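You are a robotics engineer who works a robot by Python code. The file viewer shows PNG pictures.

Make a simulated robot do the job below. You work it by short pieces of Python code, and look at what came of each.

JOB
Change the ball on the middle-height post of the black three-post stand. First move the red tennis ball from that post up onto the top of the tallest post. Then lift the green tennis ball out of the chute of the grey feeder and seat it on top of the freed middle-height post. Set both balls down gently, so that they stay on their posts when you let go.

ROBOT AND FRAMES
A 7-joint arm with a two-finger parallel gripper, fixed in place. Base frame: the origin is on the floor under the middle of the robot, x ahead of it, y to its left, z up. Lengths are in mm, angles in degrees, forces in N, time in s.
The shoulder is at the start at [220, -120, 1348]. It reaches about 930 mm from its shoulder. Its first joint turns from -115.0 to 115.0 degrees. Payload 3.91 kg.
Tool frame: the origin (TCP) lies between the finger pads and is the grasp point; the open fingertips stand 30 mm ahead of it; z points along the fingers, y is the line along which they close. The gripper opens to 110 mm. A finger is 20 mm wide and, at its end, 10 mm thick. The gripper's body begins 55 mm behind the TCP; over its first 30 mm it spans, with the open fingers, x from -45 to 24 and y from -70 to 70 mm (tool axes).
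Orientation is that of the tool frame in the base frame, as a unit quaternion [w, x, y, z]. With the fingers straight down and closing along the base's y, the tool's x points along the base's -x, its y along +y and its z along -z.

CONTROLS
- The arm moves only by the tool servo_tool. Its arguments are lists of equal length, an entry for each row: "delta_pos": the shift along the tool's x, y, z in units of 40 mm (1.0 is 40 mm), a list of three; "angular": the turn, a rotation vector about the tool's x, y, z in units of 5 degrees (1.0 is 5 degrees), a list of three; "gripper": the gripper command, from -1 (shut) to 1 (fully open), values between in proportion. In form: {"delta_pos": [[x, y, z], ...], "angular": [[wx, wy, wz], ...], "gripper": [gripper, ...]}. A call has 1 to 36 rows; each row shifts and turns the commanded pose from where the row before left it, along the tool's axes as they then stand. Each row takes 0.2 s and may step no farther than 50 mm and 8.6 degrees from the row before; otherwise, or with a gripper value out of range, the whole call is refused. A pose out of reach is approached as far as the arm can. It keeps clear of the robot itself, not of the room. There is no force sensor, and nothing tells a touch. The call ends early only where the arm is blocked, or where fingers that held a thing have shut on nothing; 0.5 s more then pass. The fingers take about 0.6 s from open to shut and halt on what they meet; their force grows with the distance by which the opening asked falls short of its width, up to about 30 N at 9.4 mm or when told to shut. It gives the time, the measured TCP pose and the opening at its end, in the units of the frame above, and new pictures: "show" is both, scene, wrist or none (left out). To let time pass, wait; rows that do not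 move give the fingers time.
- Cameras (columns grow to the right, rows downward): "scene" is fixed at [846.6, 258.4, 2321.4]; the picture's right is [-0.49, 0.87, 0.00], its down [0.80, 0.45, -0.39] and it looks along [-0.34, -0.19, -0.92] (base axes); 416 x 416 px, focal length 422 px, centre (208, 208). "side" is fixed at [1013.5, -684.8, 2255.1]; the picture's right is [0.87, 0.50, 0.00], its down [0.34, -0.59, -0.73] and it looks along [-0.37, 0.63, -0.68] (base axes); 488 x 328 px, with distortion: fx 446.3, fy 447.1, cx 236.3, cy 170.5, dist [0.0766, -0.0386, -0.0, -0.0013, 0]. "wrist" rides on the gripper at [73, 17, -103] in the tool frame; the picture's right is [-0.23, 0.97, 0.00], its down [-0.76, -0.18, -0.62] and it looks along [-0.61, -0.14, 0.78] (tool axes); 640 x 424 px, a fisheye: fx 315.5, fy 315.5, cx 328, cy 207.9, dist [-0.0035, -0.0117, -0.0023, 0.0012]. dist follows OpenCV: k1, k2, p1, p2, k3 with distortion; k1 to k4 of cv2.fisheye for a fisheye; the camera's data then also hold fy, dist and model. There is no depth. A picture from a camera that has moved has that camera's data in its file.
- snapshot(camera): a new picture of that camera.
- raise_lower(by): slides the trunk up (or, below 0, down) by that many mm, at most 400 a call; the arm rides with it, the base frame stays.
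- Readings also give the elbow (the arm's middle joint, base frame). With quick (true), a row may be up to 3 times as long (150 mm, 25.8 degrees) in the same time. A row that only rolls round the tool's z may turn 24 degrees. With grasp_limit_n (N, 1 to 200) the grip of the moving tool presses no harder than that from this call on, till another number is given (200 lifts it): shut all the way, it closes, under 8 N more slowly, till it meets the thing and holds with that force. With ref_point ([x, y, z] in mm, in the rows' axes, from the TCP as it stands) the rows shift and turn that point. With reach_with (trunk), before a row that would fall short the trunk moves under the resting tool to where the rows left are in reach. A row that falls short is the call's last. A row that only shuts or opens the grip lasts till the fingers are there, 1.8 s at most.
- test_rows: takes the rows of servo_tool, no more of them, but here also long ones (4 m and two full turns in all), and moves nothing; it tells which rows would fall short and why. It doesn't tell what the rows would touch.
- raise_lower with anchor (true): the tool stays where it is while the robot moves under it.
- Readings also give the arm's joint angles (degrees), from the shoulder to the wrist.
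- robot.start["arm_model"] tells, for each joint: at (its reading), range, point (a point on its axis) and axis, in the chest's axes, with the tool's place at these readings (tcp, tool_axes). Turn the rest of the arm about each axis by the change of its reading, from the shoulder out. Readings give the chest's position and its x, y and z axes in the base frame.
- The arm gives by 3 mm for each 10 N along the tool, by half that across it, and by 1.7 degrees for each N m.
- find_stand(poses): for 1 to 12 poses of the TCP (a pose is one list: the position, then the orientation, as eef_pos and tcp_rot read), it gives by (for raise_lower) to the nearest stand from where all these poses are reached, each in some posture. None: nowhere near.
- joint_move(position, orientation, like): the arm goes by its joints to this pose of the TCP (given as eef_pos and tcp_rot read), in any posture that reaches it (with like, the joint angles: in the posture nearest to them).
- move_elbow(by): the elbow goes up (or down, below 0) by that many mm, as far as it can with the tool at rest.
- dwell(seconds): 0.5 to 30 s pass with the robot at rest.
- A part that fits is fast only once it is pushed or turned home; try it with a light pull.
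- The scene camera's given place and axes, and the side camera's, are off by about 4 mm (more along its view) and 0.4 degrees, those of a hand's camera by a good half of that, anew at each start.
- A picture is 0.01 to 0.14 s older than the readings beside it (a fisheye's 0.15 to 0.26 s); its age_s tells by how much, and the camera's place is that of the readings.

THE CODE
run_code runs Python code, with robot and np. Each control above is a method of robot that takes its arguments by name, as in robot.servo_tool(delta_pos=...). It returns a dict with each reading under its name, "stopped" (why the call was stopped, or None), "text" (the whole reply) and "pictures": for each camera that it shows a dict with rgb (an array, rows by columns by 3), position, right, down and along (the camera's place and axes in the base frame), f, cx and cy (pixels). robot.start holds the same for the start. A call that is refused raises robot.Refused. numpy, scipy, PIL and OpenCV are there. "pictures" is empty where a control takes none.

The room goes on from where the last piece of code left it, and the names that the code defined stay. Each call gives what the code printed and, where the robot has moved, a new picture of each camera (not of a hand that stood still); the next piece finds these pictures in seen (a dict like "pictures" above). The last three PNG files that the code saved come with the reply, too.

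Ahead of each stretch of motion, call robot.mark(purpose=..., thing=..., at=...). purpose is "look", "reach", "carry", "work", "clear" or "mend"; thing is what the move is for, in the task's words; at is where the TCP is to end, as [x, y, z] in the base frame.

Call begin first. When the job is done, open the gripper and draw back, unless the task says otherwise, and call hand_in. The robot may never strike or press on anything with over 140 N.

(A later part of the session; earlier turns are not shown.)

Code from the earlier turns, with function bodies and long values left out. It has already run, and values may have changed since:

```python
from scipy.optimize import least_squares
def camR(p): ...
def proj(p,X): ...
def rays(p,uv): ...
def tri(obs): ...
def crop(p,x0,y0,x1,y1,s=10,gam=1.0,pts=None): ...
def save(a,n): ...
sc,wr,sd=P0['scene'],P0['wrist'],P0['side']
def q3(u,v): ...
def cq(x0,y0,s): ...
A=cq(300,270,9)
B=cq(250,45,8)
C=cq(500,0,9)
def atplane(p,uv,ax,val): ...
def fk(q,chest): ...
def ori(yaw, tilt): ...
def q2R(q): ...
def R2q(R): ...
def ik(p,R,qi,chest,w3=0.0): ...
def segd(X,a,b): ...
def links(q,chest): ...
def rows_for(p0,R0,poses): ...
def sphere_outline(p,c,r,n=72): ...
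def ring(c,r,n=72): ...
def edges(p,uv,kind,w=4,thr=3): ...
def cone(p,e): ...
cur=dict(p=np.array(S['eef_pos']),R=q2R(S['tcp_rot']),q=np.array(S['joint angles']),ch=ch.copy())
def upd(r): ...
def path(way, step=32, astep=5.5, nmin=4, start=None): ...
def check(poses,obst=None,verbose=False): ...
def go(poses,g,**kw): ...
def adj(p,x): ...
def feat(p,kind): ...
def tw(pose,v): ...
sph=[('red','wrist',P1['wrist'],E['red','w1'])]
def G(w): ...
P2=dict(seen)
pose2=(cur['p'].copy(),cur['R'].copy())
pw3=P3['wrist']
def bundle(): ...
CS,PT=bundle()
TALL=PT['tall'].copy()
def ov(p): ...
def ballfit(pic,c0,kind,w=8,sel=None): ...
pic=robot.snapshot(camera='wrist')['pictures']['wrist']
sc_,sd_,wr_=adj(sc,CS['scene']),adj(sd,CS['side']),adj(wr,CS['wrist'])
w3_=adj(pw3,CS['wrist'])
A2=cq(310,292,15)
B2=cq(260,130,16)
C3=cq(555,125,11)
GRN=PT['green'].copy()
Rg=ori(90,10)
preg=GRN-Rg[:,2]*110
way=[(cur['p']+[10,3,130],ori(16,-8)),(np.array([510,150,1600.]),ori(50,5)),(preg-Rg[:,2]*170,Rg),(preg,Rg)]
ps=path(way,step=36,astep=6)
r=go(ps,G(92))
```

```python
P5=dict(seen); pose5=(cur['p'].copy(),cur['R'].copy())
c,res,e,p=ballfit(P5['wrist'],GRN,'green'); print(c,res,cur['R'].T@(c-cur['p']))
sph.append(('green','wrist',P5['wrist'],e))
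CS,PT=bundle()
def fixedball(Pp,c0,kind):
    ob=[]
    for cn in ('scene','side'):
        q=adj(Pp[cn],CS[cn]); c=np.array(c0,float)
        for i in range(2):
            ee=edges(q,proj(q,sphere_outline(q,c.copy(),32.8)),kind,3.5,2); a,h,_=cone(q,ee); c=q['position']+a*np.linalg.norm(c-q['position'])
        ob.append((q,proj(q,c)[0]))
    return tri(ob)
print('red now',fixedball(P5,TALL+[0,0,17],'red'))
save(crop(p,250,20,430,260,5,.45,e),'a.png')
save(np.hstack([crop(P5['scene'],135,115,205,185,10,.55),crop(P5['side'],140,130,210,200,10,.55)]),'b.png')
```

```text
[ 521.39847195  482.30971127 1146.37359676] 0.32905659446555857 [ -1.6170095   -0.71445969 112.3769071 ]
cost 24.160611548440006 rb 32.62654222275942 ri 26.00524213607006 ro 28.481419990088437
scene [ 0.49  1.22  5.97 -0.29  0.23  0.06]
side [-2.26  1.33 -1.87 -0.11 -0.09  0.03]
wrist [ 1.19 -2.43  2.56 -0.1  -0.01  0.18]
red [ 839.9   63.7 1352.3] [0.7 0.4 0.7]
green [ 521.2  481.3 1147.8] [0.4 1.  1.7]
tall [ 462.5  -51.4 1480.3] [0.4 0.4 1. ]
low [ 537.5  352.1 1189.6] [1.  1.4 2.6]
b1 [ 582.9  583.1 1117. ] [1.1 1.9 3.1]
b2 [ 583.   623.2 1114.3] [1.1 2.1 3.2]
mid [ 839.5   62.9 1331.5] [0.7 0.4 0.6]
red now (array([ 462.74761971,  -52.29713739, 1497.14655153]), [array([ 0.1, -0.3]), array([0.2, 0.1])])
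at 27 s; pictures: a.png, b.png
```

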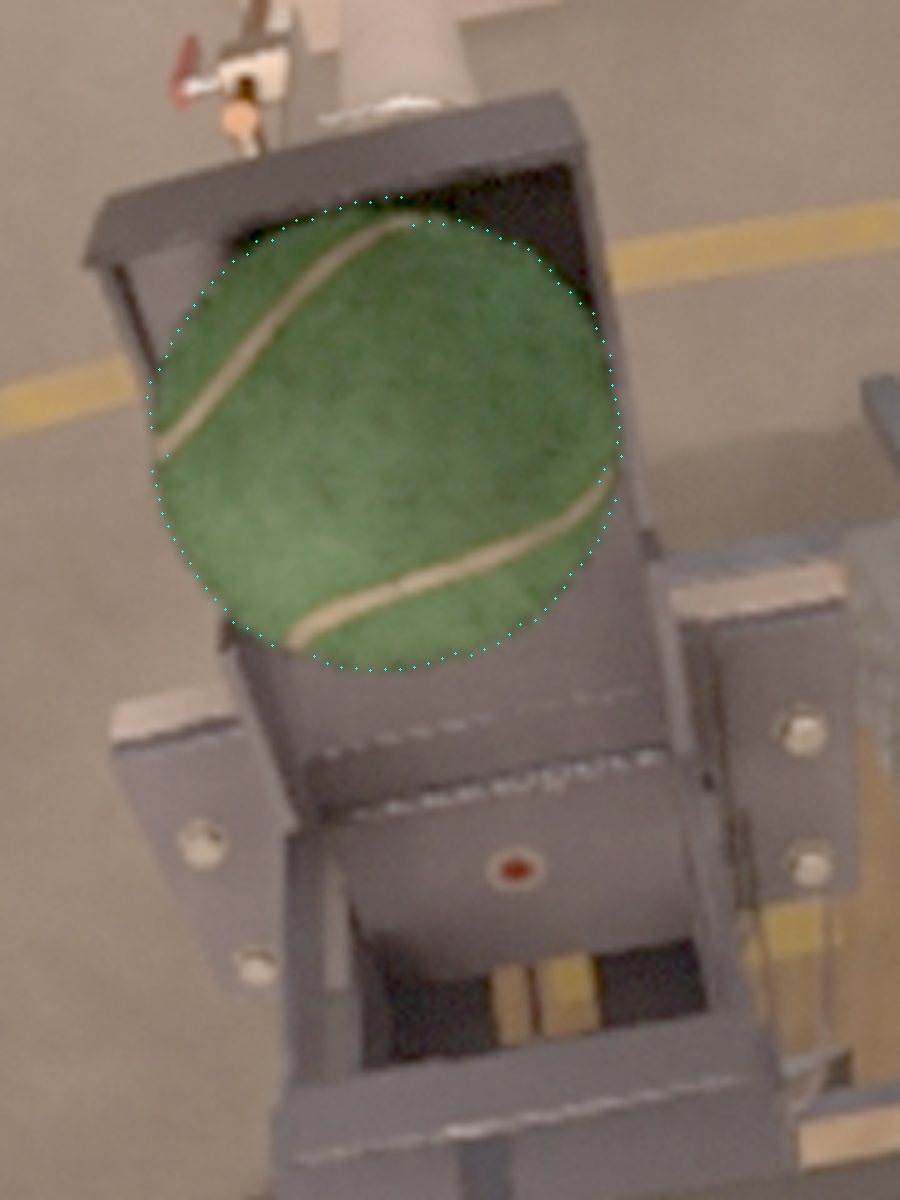

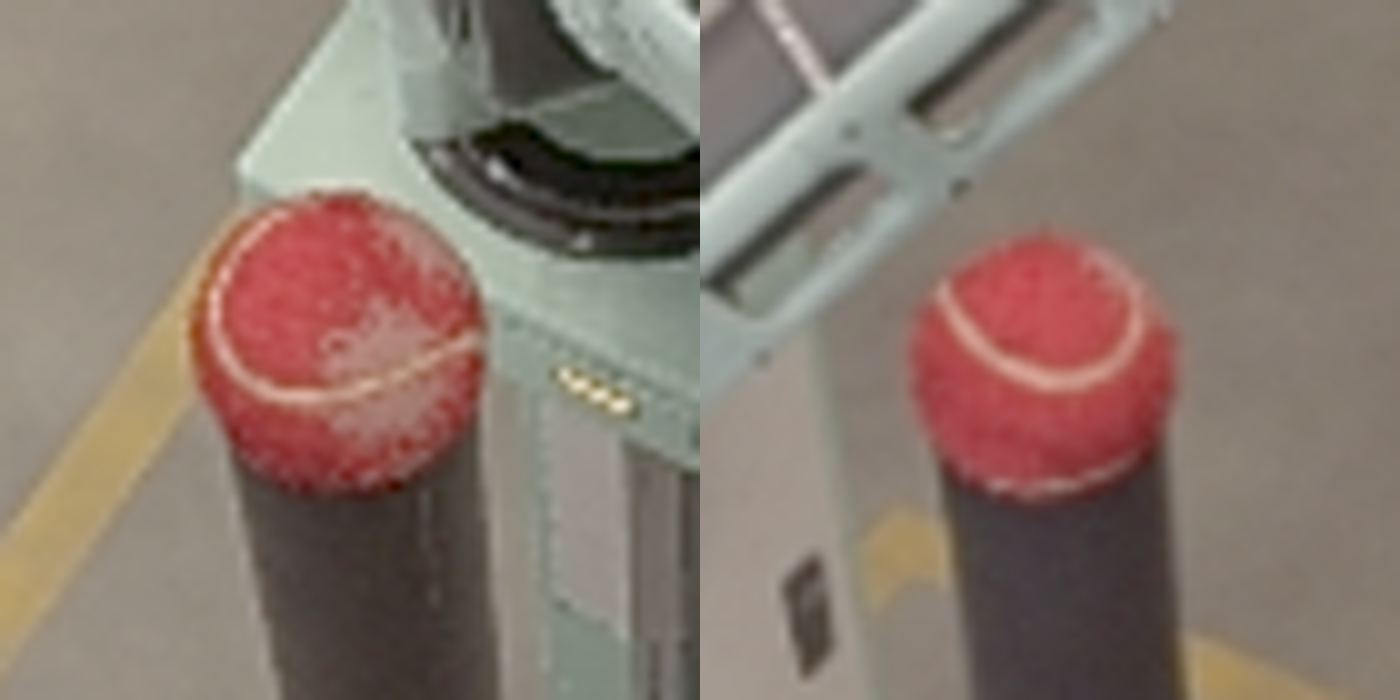

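```python
sc_,sd_,wr_=adj(sc,CS['scene']),adj(sd,CS['side']),adj(wr,CS['wrist']); w3_=adj(pw3,CS['wrist']); w5_=adj(P5['wrist'],CS['wrist'])
W5=cq(250,20,5)
print('front +x top',tri([(sc_,A2(135,455)),(sd_,B2(400,620)),(w5_,W5(85,265)),(w3_,C3(1447-1320,420))]))
print('front -x top',tri([(sc_,A2(285,115)),(sd_,B2(135,510)),(w5_,W5(582,145)),(w3_,C3(1535-1320,92))]))
print('step +x',tri([(sc_,A2(515,640)),(w5_,W5(225,645))]))
print('step -x',tri([(sc_,A2(655,280)),(w5_,W5(655,560))]))
for z in (1120,1125,1130,1135):
    print(z,'+x',atplane(w5_,W5(105,275),2,z).round(1),atplane(w5_,W5(152,395),2,z).round(1),atplane(sc_,A2(170,472),2,z).round(1),atplane(sc_,A2(460,622),2,z).round(1),'-x',atplane(w5_,W5(580,170),2,z).round(1),atplane(w5_,W5(640,525),2,z).round(1),atplane(sc_,A2(325,127),2,z).round(1))
GRN=PT['green'].copy()
```

```text
front +x top (array([ 557.58995811,  450.92178548, 1130.16004797]), [array([ 0.7, -0.2]), array([-0.1,  0.1]), array([-0.8, -0.7]), array([-0.3,  0.3])])
front -x top (array([ 487.8037049 ,  449.90235879, 1132.64610888]), [array([ 0.5, -0.3]), array([-0.4,  0.3]), array([-2.7,  0.3]), array([0.3, 0.3])])
step +x (array([ 556.69465487,  521.32328634, 1133.54209414]), [array([-0.1,  0. ]), array([0.3, 0.2])])
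step -x (array([ 485.7417385 ,  519.10146425, 1137.13378095]), [array([-0.1,  0.1]), array([0.3, 0.1])])
1120 +x [ 557.5  458.  1120. ] [ 557.1  479.9 1120. ] [ 556.2  457.9 1120. ] [ 555.   514.6 1120. ] -x [ 485.9  458.7 1120. ] [ 486.2  523.6 1120. ] [ 483.9  458.4 1120. ]
1125 +x [ 556.3  456.  1125. ] [ 555.9  477.5 1125. ] [ 557.4  457.1 1125. ] [ 556.3  513.6 1125. ] -x [ 486.3  456.7 1125. ] [ 486.6  520.1 1125. ] [ 485.4  457.6 1125. ]
1130 +x [ 555.   454.1 1130. ] [ 554.6  475.  1130. ] [ 558.6  456.3 1130. ] [ 557.5  512.5 1130. ] -x [ 486.7  454.8 1130. ] [ 487.   516.7 1130. ] [ 486.9  456.8 1130. ]
1135 +x [ 553.8  452.1 1135. ] [ 553.4  472.6 1135. ] [ 559.8  455.4 1135. ] [ 558.7  511.4 1135. ] -x [ 487.1  452.8 1135. ] [ 487.3  513.3 1135. ] [ 488.4  455.9 1135. ]
at 27 s; pictures: none, as the robot has not moved
```

```python
gp=GRN-Rg[:,2]*17.5
ps=path([(gp,Rg)],step=24); n=len(ps)
robot.mark(purpose='reach',thing='green tennis ball in the chute of the feeder',at=gp.tolist())
r=go(ps+[ps[-1]]*3,list(np.linspace(G(92),G(84),n))+[G(84),G(59),G(59)],grasp_limit_n=8)
pic=robot.snapshot(camera='wrist')['pictures']['wrist']
p=adj(pic,CS['wrist'])
save(crop(p,210,50,460,280,5,.5,proj(p,sphere_outline(p,GRN.copy(),32.7,48))),'a.png')
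```

```text
t: 31.4
eef_pos: [523.0, 476.3, 1163.2]
tcp_rot: [-0.059, 0.705, -0.704, -0.059]
gripper_width: 60.5
joint angles: [-52.1, 57.5, 18.6, 68.6, -14.9, 47.6, -19.6]
elbow: [421.5, 154.0, 1521.8]
joints allow a turn about the tool's z of: [230.0, -170.0]
trunk travel left (down, up): [-923.0, 67.0]
chest position: [221.1, 0.6, 1347.0]
chest axes: [[1.0, 0.0, -0.0009], [0.0, 1.0, -0.0003], [0.0009, 0.0003, 1.0]]
aim [ 521.2  478.3 1165. ] stopped None
at 31 s; pictures: scene, wrist, side, a.png
```

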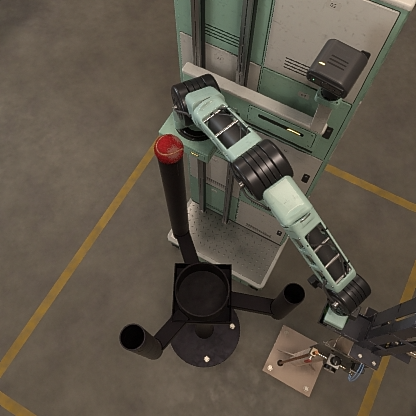

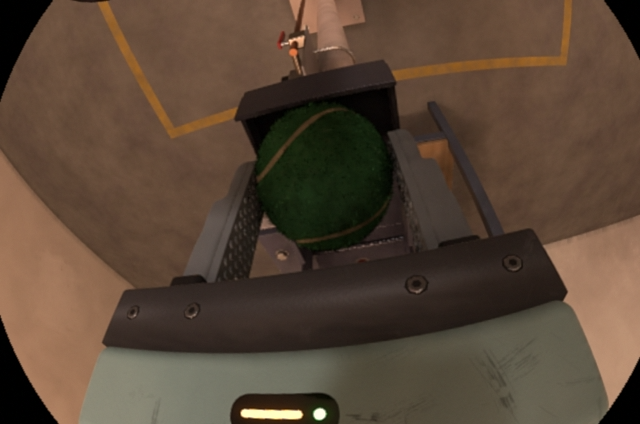

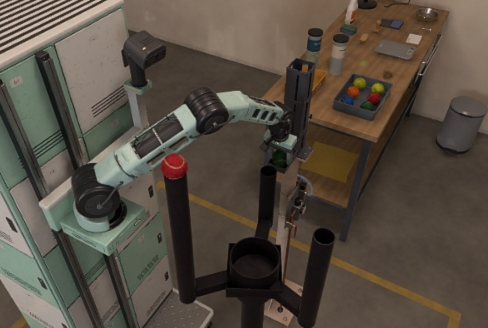

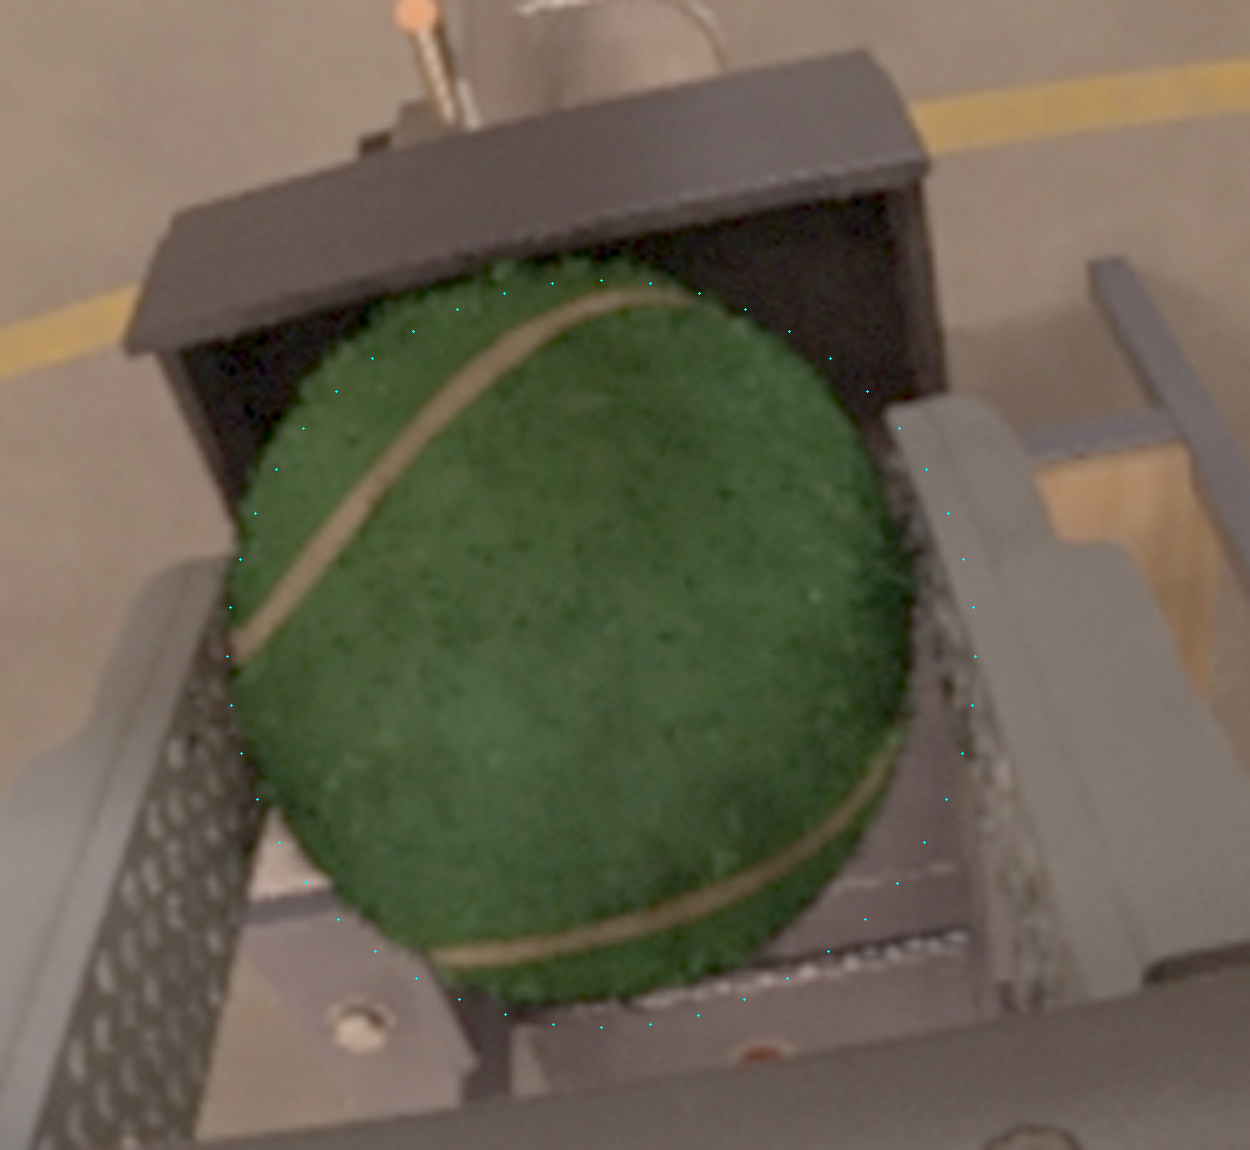

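```python
P6=dict(seen)
d=rays(p,[cq(210,50,5)(570,255),cq(210,50,5)(575,1005)]); m=d.sum(0); m/=np.linalg.norm(m); hh=np.arccos(d[0]@d[1])/2
print(cur['R'].T@(p['position']+m*32.7/np.sin(hh)-cur['p']))
seatM=np.array([839.7,63.4,1352.3])
Rm=ori(16,35)
endp=seatM-Rm@np.array([1.3,0,16.5]); hov=endp+[0,0,42]
way=[(cur['p']+[0,-12,150],ori(90,12)),(np.array([680,270,1440.]),ori(48,33)),(hov+[-8,12,35],Rm),(hov,Rm)]
ps=path(way,step=32,astep=5.5)
check(ps+[(endp,Rm)],verbose=True)
```

```text
[ 0.20578193 -0.21666772 16.73768752]
[ 523.  476. 1169.] [-52.  57.  19.  69. -15.  48. -20.] 0.0 {'upper': 117, 'upper2': 130, 'fore': 197, 'fore2': 179, 'hand': 480}
[ 524.  474. 1188.] [-51.  55.  19.  70. -14.  49. -20.] 0.0 {'upper': 115, 'upper2': 126, 'fore': 194, 'fore2': 175, 'hand': 473}
[ 526.  468. 1218.] [-50.  52.  19.  71. -13.  50. -20.] 0.0 {'upper': 111, 'upper2': 121, 'fore': 189, 'fore2': 169, 'hand': 460}
[ 531.  461. 1248.] [-49.  48.  20.  72. -13.  51. -20.] 0.0 {'upper': 109, 'upper2': 115, 'fore': 184, 'fore2': 163, 'hand': 445}
[ 537.  450. 1276.] [-48.  45.  20.  74. -12.  51. -19.] 0.0 {'upper': 108, 'upper2': 111, 'fore': 181, 'fore2': 158, 'hand': 429}
[ 547.  437. 1302.] [-46.  42.  20.  76. -10.  51. -19.] 0.0 {'upper': 108, 'upper2': 108, 'fore': 180, 'fore2': 155, 'hand': 411}
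[ 559.  421. 1326.] [-44.  38.  20.  78.  -9.  50. -18.] 0.0 {'upper': 111, 'upper2': 107, 'fore': 180, 'fore2': 154, 'hand': 392}
[ 573.  403. 1347.] [-42.  35.  19.  80.  -8.  49. -17.] 0.0 {'upper': 115, 'upper2': 108, 'fore': 182, 'fore2': 155, 'hand': 372}
[ 588.  383. 1365.] [-40.  32.  18.  83.  -6.  47. -15.] 0.0 {'upper': 121, 'upper2': 110, 'fore': 185, 'fore2': 157, 'hand': 351}
[ 605.  362. 1380.] [-38.  29.  17.  85.  -5.  44. -14.] 0.0 {'upper': 128, 'upper2': 114, 'fore': 185, 'fore2': 159, 'hand': 331}
[ 623.  340. 1393.] [-35.  26.  16.  88.  -4.  42. -13.] 0.0 {'upper': 134, 'upper2': 119, 'fore': 184, 'fore2': 159, 'hand': 312}
[ 641.  318. 1405.] [-33.  24.  15.  89.  -3.  40. -12.] 0.0 {'upper': 141, 'upper2': 123, 'fore': 182, 'fore2': 158, 'hand': 296}
[ 659.  295. 1415.] [-31.  22.  14.  91.  -2.  39. -11.] 0.0 {'upper': 146, 'upper2': 127, 'fore': 179, 'fore2': 156, 'hand': 281}
[ 677.  272. 1424.] [-30.  21.  12.  91.  -1.  38.  -9.] 0.0 {'upper': 150, 'upper2': 131, 'fore': 176, 'fore2': 154, 'hand': 268}
[ 695.  248. 1431.] [-28.  20.  11.  92.  -0.  37.  -8.] 0.0 {'upper': 153, 'upper2': 133, 'fore': 172, 'fore2': 151, 'hand': 258}
[ 714.  223. 1437.] [-27.  19.   9.  92.   0.  36.  -7.] 0.0 {'upper': 155, 'upper2': 134, 'fore': 169, 'fore2': 148, 'hand': 250}
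[ 732.  199. 1440.] [-25.  19.   7.  92.   0.  36.  -5.] 0.0 {'upper': 156, 'upper2': 134, 'fore': 166, 'fore2': 144, 'hand': 245}
[ 750.  174. 1442.] [-24.  19.   6.  91.   0.  36.  -4.] 0.0 {'upper': 155, 'upper2': 132, 'fore': 163, 'fore2': 141, 'hand': 242}
[ 768.  149. 1442.] [-23.  20.   4.  91.  -0.  35.  -3.] 0.0 {'upper': 152, 'upper2': 129, 'fore': 160, 'fore2': 137, 'hand': 241}
[ 787.  124. 1440.] [-21.  21.   2.  90.  -0.  35.  -1.] 0.0 {'upper': 148, 'upper2': 125, 'fore': 157, 'fore2': 134, 'hand': 242}
[ 805.   99. 1436.] [-20.  22.   0.  89.  -0.  35.  -0.] 0.0 {'upper': 143, 'upper2': 119, 'fore': 154, 'fore2': 130, 'hand': 244}
[ 822.   75. 1426.] [-19.  23.  -1.  88.  -0.  34.   1.] 0.0 {'upper': 137, 'upper2': 112, 'fore': 149, 'fore2': 124, 'hand': 246}
[ 830.   64. 1414.] [-18.  24.  -1.  89.   0.  32.   0.] 0.0 {'upper': 132, 'upper2': 107, 'fore': 145, 'fore2': 120, 'hand': 246}
[ 832.   61. 1409.] [-17.  25.  -1.  89.   0.  31.   0.] 0.0 {'upper': 130, 'upper2': 105, 'fore': 143, 'fore2': 118, 'hand': 245}
[ 832.   61. 1367.] [-17.  27.  -1.  93.   1.  25.   0.] 0.0 {'upper': 121, 'upper2': 95, 'fore': 129, 'fore2': 103, 'hand': 237}
25 rows: every row is in reach
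at 31 s; pictures: scene, wrist, side
```

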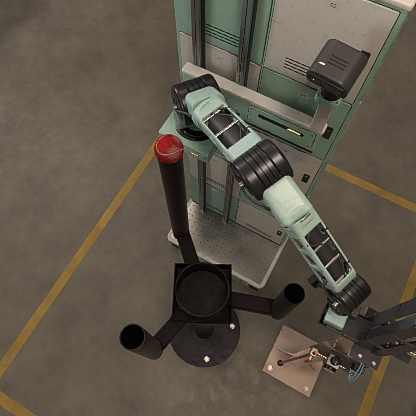

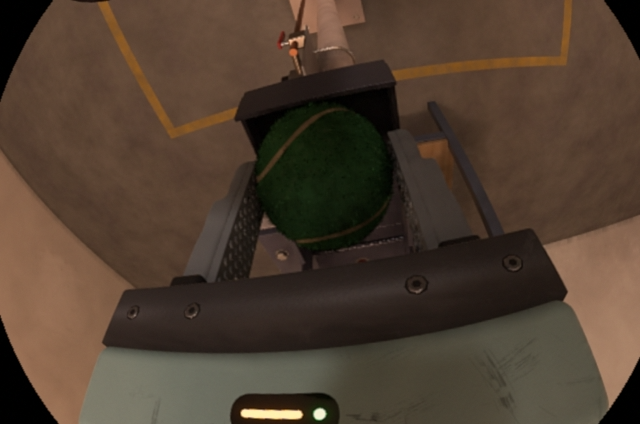

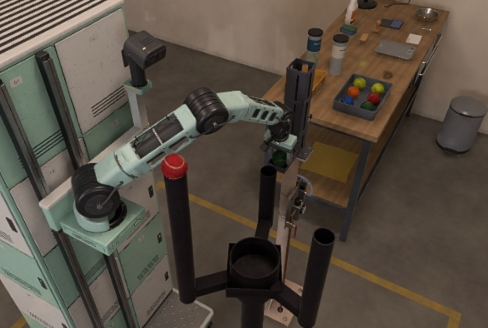

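```python
way[0]=(cur['p']+[0,-3,150],ori(90,12))
ps=path(way,step=32,astep=5.5)
robot.mark(purpose='carry',thing='green tennis ball to the top of the middle-height post',at=endp.tolist())
r=go(ps,G(59))
pic=robot.snapshot(camera='wrist')['pictures']['wrist']; p=adj(pic,CS['wrist'])
MID=PT['mid'].copy()
save(crop(p,210,20,460,280,4,.5,np.vstack([proj(p,sphere_outline(p,tw((cur['p'],cur['R']),(.5,0,16.7)),32.7,48)),proj(p,ring(MID,28.5,48))])),'a.png')
```

```text
t: 37.3
eef_pos: [828.3, 61.8, 1408.5]
tcp_rot: [0.301, -0.132, 0.944, 0.043]
gripper_width: 59.8
joint angles: [-16.2, 24.2, 0.7, 90.1, -1.4, 30.2, 1.8]
elbow: [401.7, -67.8, 1679.6]
joints allow a turn about the tool's z of: [210.0, -220.0]
trunk travel left (down, up): [-923.0, 67.0]
chest position: [222.0, -1.0, 1348.2]
chest axes: [[1.0, 0.0, -0.001], [0.0, 1.0, 0.0003], [0.001, -0.0003, 1.0]]
aim [ 831.6   61.1 1408.6] stopped None
at 37 s; pictures: scene, wrist, side, a.png
```

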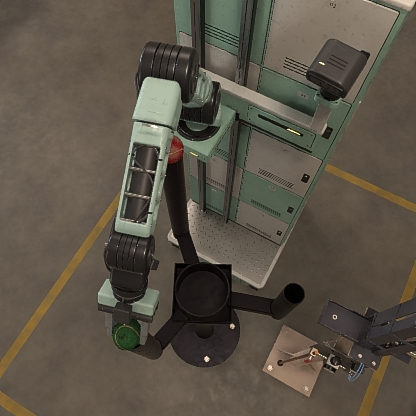

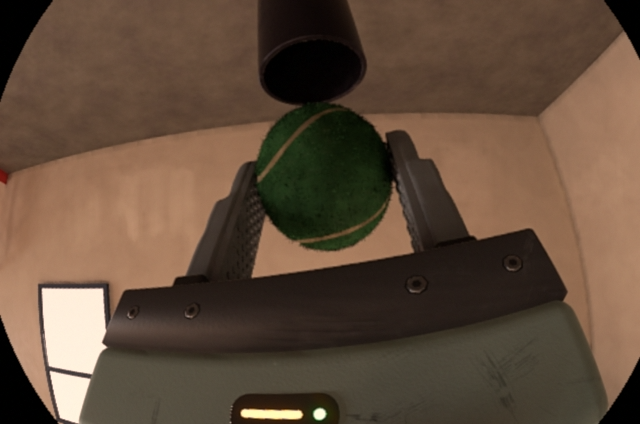

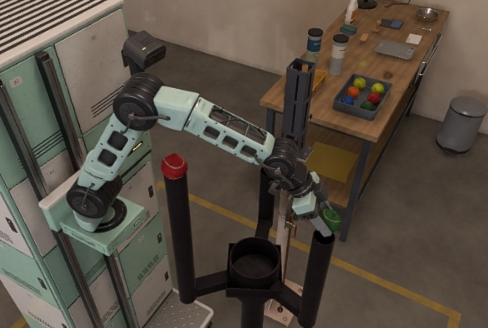

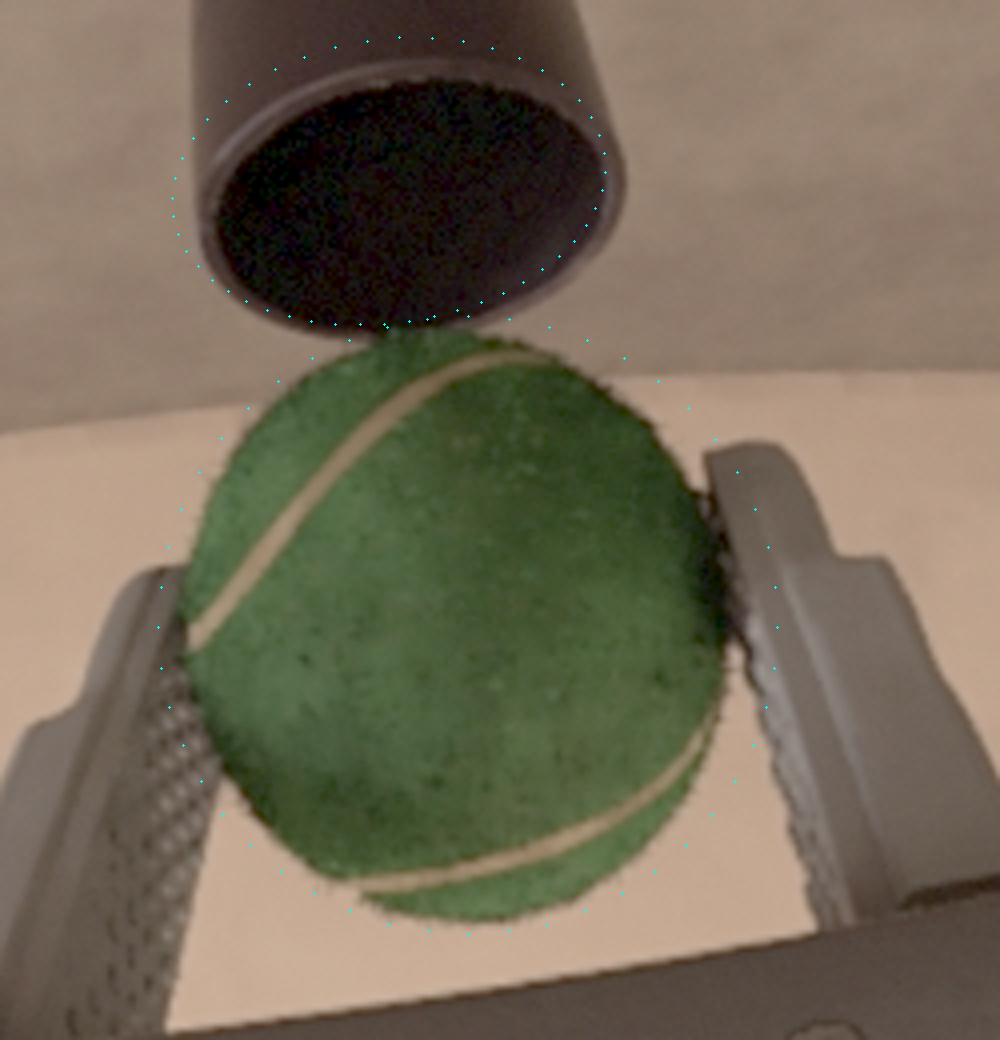

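```python
W7=cq(210,20,4)
eo=np.array([W7(*u) for u in [(197,215),(205,165),(250,118),(320,80),(420,58),(500,66),(570,98),(615,145),(627,185),(610,235),(560,282),(500,315),(340,338),(280,326),(230,292),(203,250)]])
def fitring(p,e,rad,c0):
    def f(c):
        uv=proj(p,ring(c,rad,720)); i=np.linalg.norm(uv[None]-e[:,None],axis=2).argmin(1)
        tg=uv[(i+1)%720]-uv[i-1]; tg/=np.linalg.norm(tg,axis=1)[:,None]; dd=e-uv[i]
        return dd[:,0]*tg[:,1]-dd[:,1]*tg[:,0]
    r=least_squares(f,c0); return r.x,np.abs(r.fun).mean()
for rad in (28.2,28.5): print(rad,fitring(p,eo,rad,MID))
print(MID, 'cam in tool',cur['R'].T@(pic['position']-cur['p']), pose2[1].T@(P2['wrist']['position']-pose2[0]))
d=rays(p,[W7(425,326),W7(480,923)]); m=d.sum(0); m/=np.linalg.norm(m); hh=np.arccos(d[0]@d[1])/2
bc=p['position']+m*32.7/np.sin(hh); print(bc,cur['R'].T@(bc-cur['p']))
print('fixed cams',fixedball(seen,bc,'green'))
```

```text
28.2 (array([ 840.37557154,   65.40140371, 1334.11729099]), np.float64(0.4923422509238701))
28.5 (array([ 841.72420982,   65.59673061, 1332.9309787 ]), np.float64(0.4923422509259604))
[ 839.54013883   62.92780265 1331.46684179] cam in tool [ 71.71775806  16.16617876 -99.96578336] [  73.7691844    16.21219345 -102.29263031]
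[ 841.0483985    63.20642274 1392.780229  ] [-1.20805108 -2.17831657 20.13470732]
fixed cams (array([ 840.97025648,   63.71503713, 1393.14233953]), [array([ 0.2, -0.4]), array([0.4, 0.1])])
at 37 s; pictures: none, as the robot has not moved
```

```python
endp=cur['p']+[0,1,-40.5]
robot.mark(purpose='carry',thing='green tennis ball onto the top of the middle-height post',at=endp.tolist())
r=go(path([(endp,cur['R'])],step=11,nmin=5),G(59))
pic=robot.snapshot(camera='wrist')['pictures']['wrist']
save(np.hstack([crop(pic,220,60,440,270,4,.5),crop(P2['wrist'],220,60,440,270,4,.5)]),'a.png')
```

```text
t: 39.0
eef_pos: [829.6, 60.1, 1368.7]
tcp_rot: [0.301, -0.132, 0.944, 0.043]
gripper_width: 59.8
joint angles: [-16.3, 26.4, 0.6, 93.7, -1.5, 24.4, 2.0]
elbow: [415.1, -62.8, 1673.4]
joints allow a turn about the tool's z of: [220.0, -220.0]
trunk travel left (down, up): [-923.0, 67.0]
chest position: [222.0, -1.0, 1348.2]
chest axes: [[1.0, 0.0, -0.0011], [0.0, 1.0, 0.0003], [0.0011, -0.0003, 1.0]]
aim [ 828.3   62.8 1368. ] stopped None
at 39 s; pictures: scene, wrist, side, a.png
```

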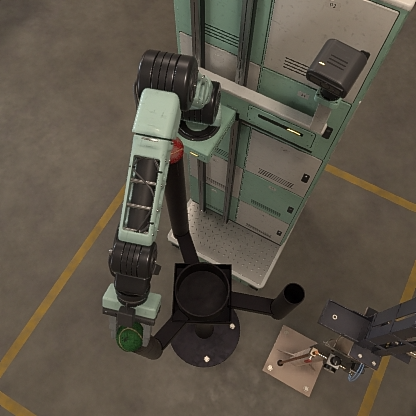

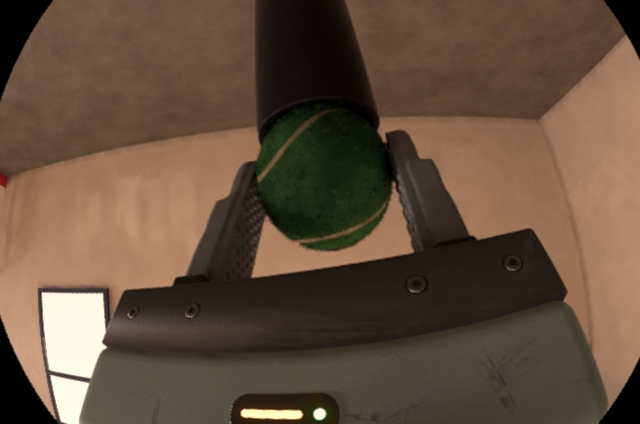

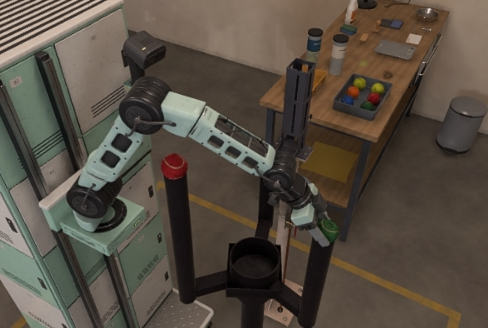

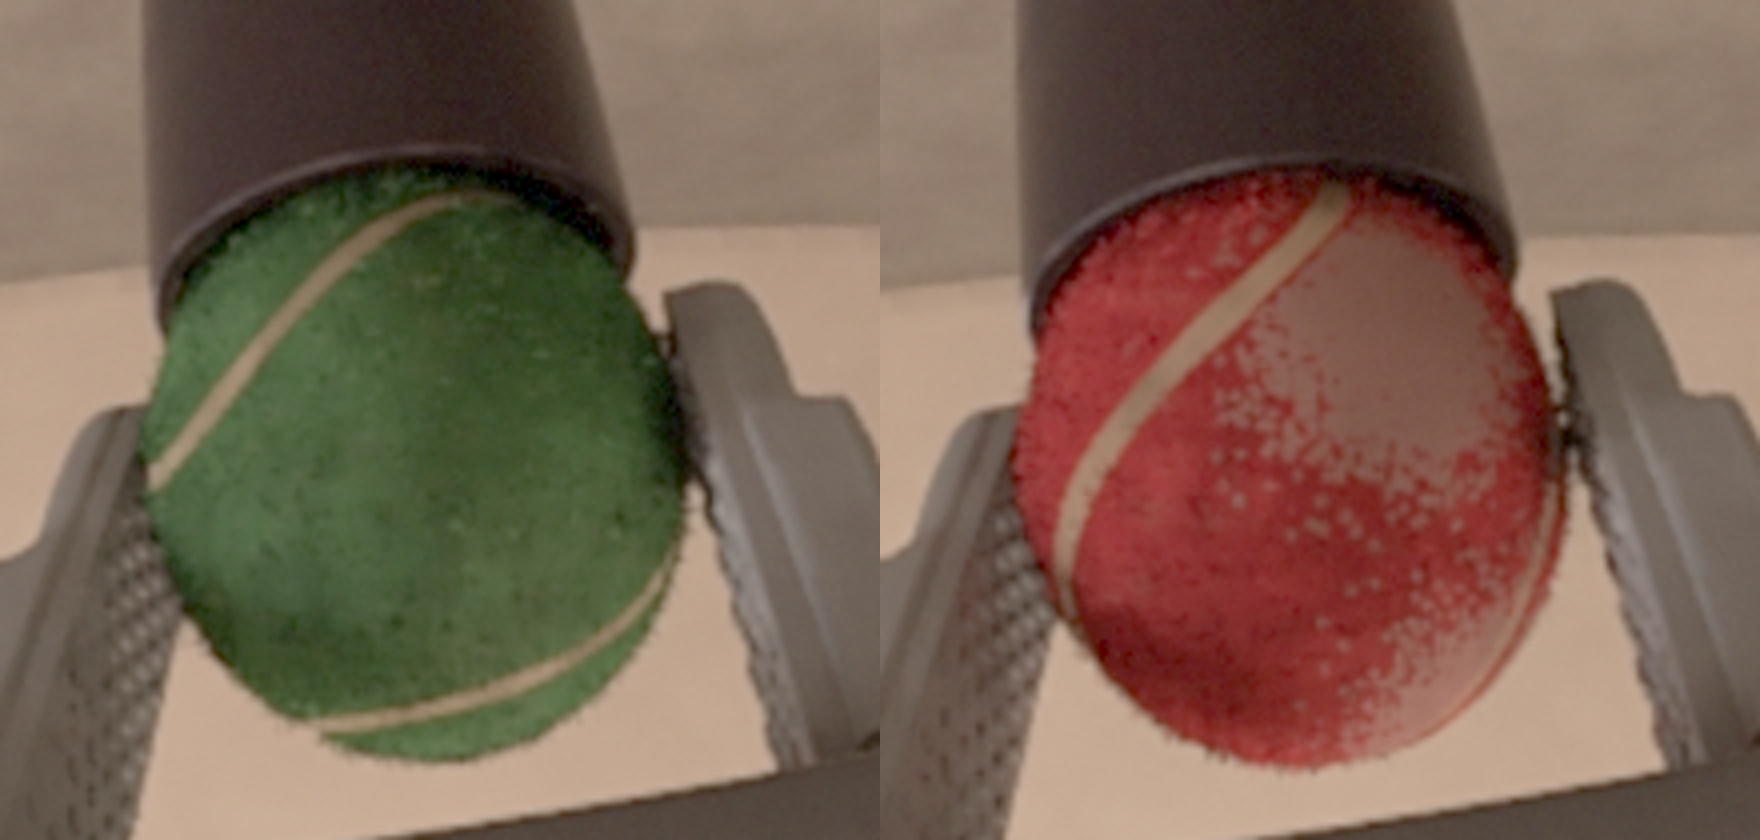

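```python
back=cur['p']+[-58,-17,135]
robot.mark(purpose='clear',thing='green tennis ball',at=back.tolist())
ws=[63,67,75,90]
ps=path([(back,cur['R'])],step=28)
r=go([(cur['p'],cur['R'])]*len(ws)+ps,[G(w) for w in ws]+[G(100)]+[1]*(len(ps)-1))
Pf={c:robot.snapshot(camera=c)['pictures'][c] for c in ('wrist','scene','side')}
print('green',fixedball(Pf,seatM,'green'),'rim',MID)
q=adj(Pf['side'],CS['side']); ee=edges(q,proj(q,sphere_outline(q,TALL+[0,0,20],32.8)),'red',3.5,2); a,h,_=cone(q,ee)
t=((TALL-q['position'])[:2]@a[:2])/(a[:2]@a[:2]); print('red',q['position']+t*a,'rim',TALL)
save(crop(Pf['side'],140,50,370,290,4,.7),'a.png')
```

```text
t: 42.2
eef_pos: [771.6, 43.1, 1503.3]
tcp_rot: [0.299, -0.131, 0.944, 0.043]
gripper_width: 109.7
joint angles: [-15.7, 12.3, 1.3, 91.1, -0.9, 41.3, 1.5]
elbow: [332.0, -87.0, 1712.3]
joints allow a turn about the tool's z of: [180.0, -210.0]
trunk travel left (down, up): [-923.0, 67.0]
chest position: [221.8, -1.1, 1348.3]
chest axes: [[1.0, 0.0, -0.0009], [0.0, 1.0, 0.0003], [0.0009, -0.0003, 1.0]]
aim [ 771.6   43.1 1503.7] stopped None
green (array([ 840.07444056,   64.76931372, 1350.07823739]), [array([ 0.1, -0.3]), array([0.2, 0.1])]) rim [ 839.54013883   62.92780265 1331.46684179]
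red [ 462.0734438   -51.98946505 1499.1085888 ] rim [ 462.5581037   -51.56981798 1480.38607469]
at 42 s; pictures: scene, wrist, side, a.png
```

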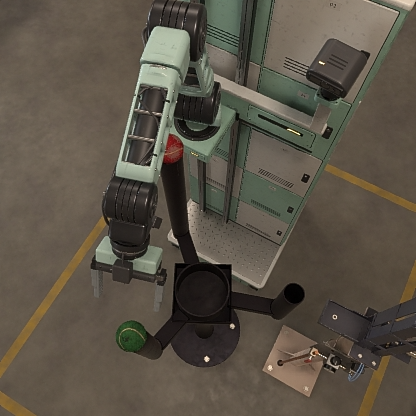

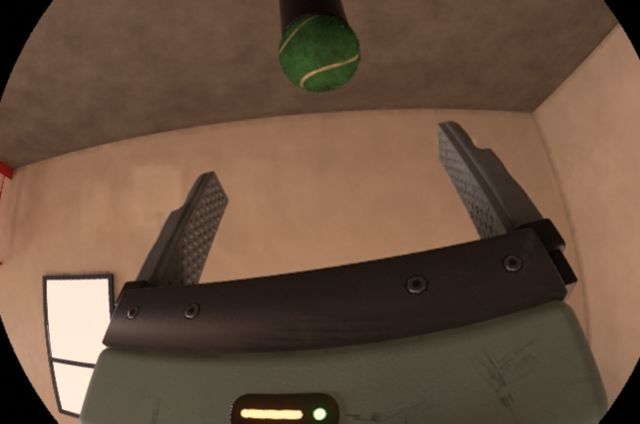

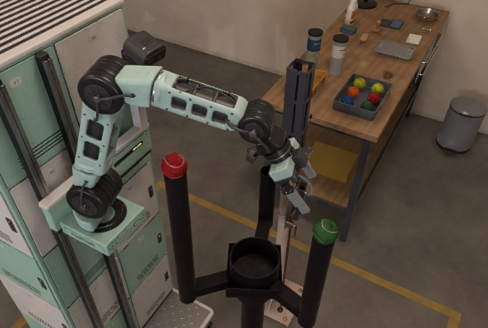

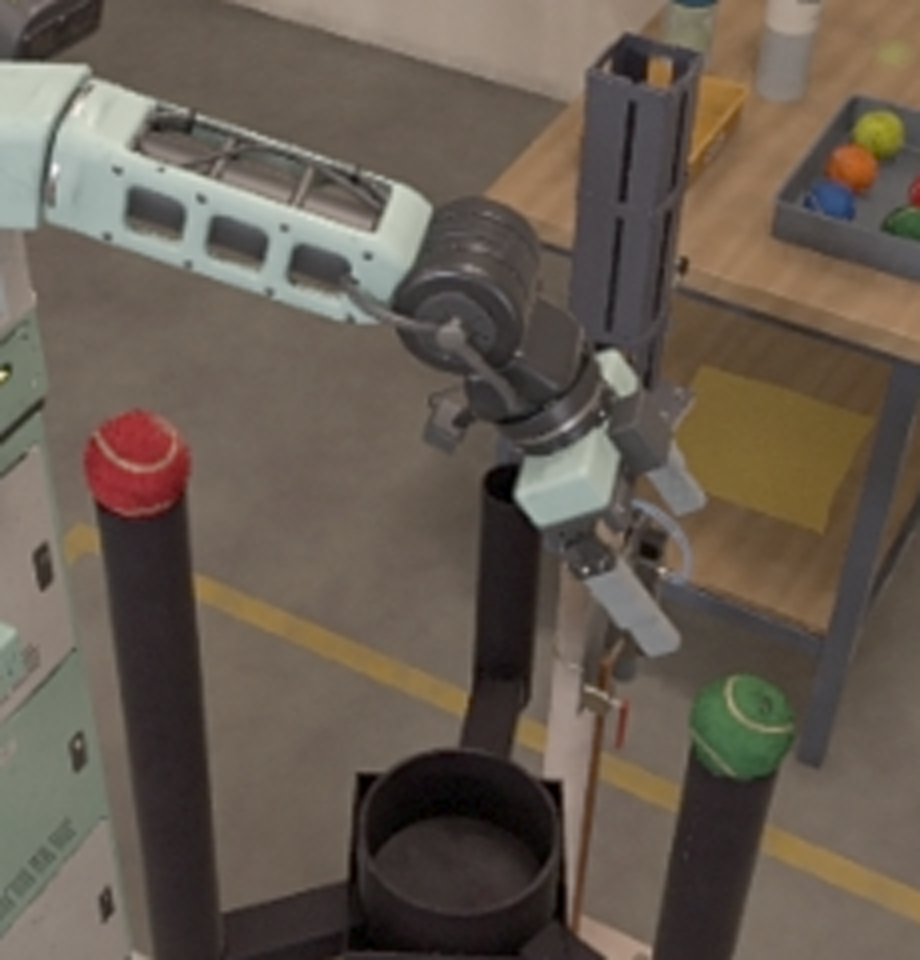

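```python
r=robot.dwell(seconds=3)
Pf={c:robot.snapshot(camera=c)['pictures'][c] for c in ('wrist','scene','side')}
print('green',fixedball(Pf,seatM,'green'))
q=adj(Pf['side'],CS['side']); ee=edges(q,proj(q,sphere_outline(q,TALL+[0,0,20],32.8)),'red',3.5,2); a,h,res=cone(q,ee)
t=((TALL-q['position'])[:2]@a[:2])/(a[:2]@a[:2]); print('red',q['position']+t*a,'radius',t*np.sin(h),res)
save(np.hstack([crop(Pf['side'],150,140,200,190,10,.6),crop(Pf['scene'],145,125,195,175,10,.6),crop(Pf['side'],300,207,350,257,10,.6)]),'a.png')
```

```text
green (array([ 840.04419495,   64.74706304, 1350.08381102]), [array([ 0.1, -0.3]), array([0.2, 0.1])])
red [ 462.16524662  -51.90987749 1499.08125808] radius 32.56167223580739 0.11738033624627478
at 45 s; pictures: scene, wrist, side, a.png
```

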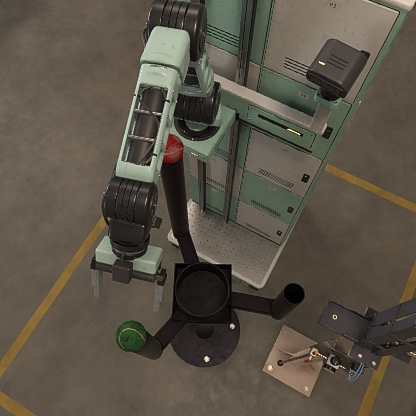

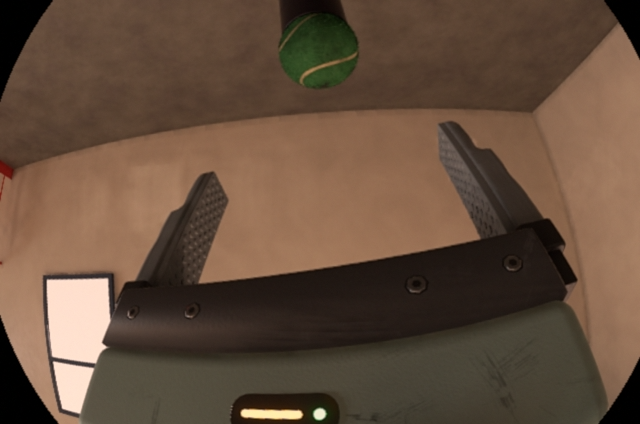

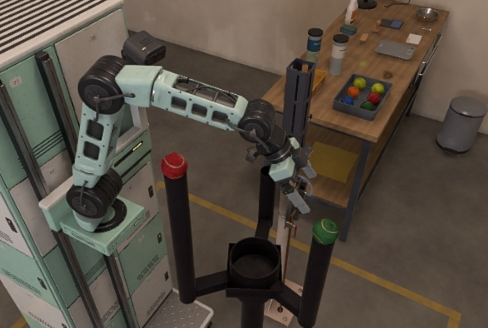

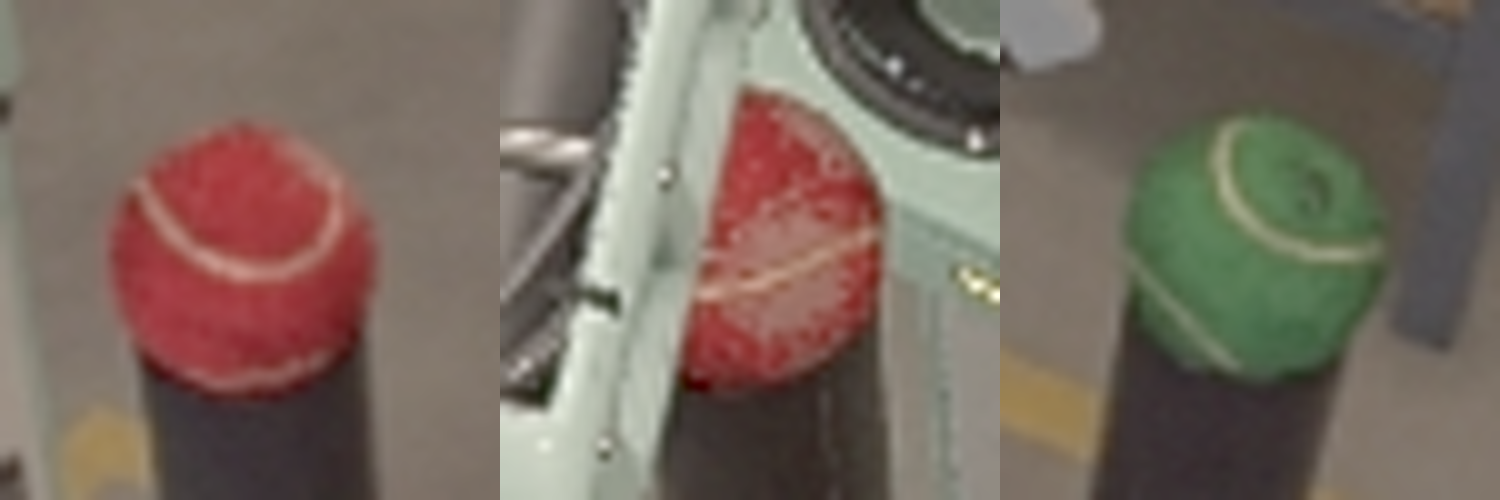

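Request:
hand_in()

```text
Handed in.
```

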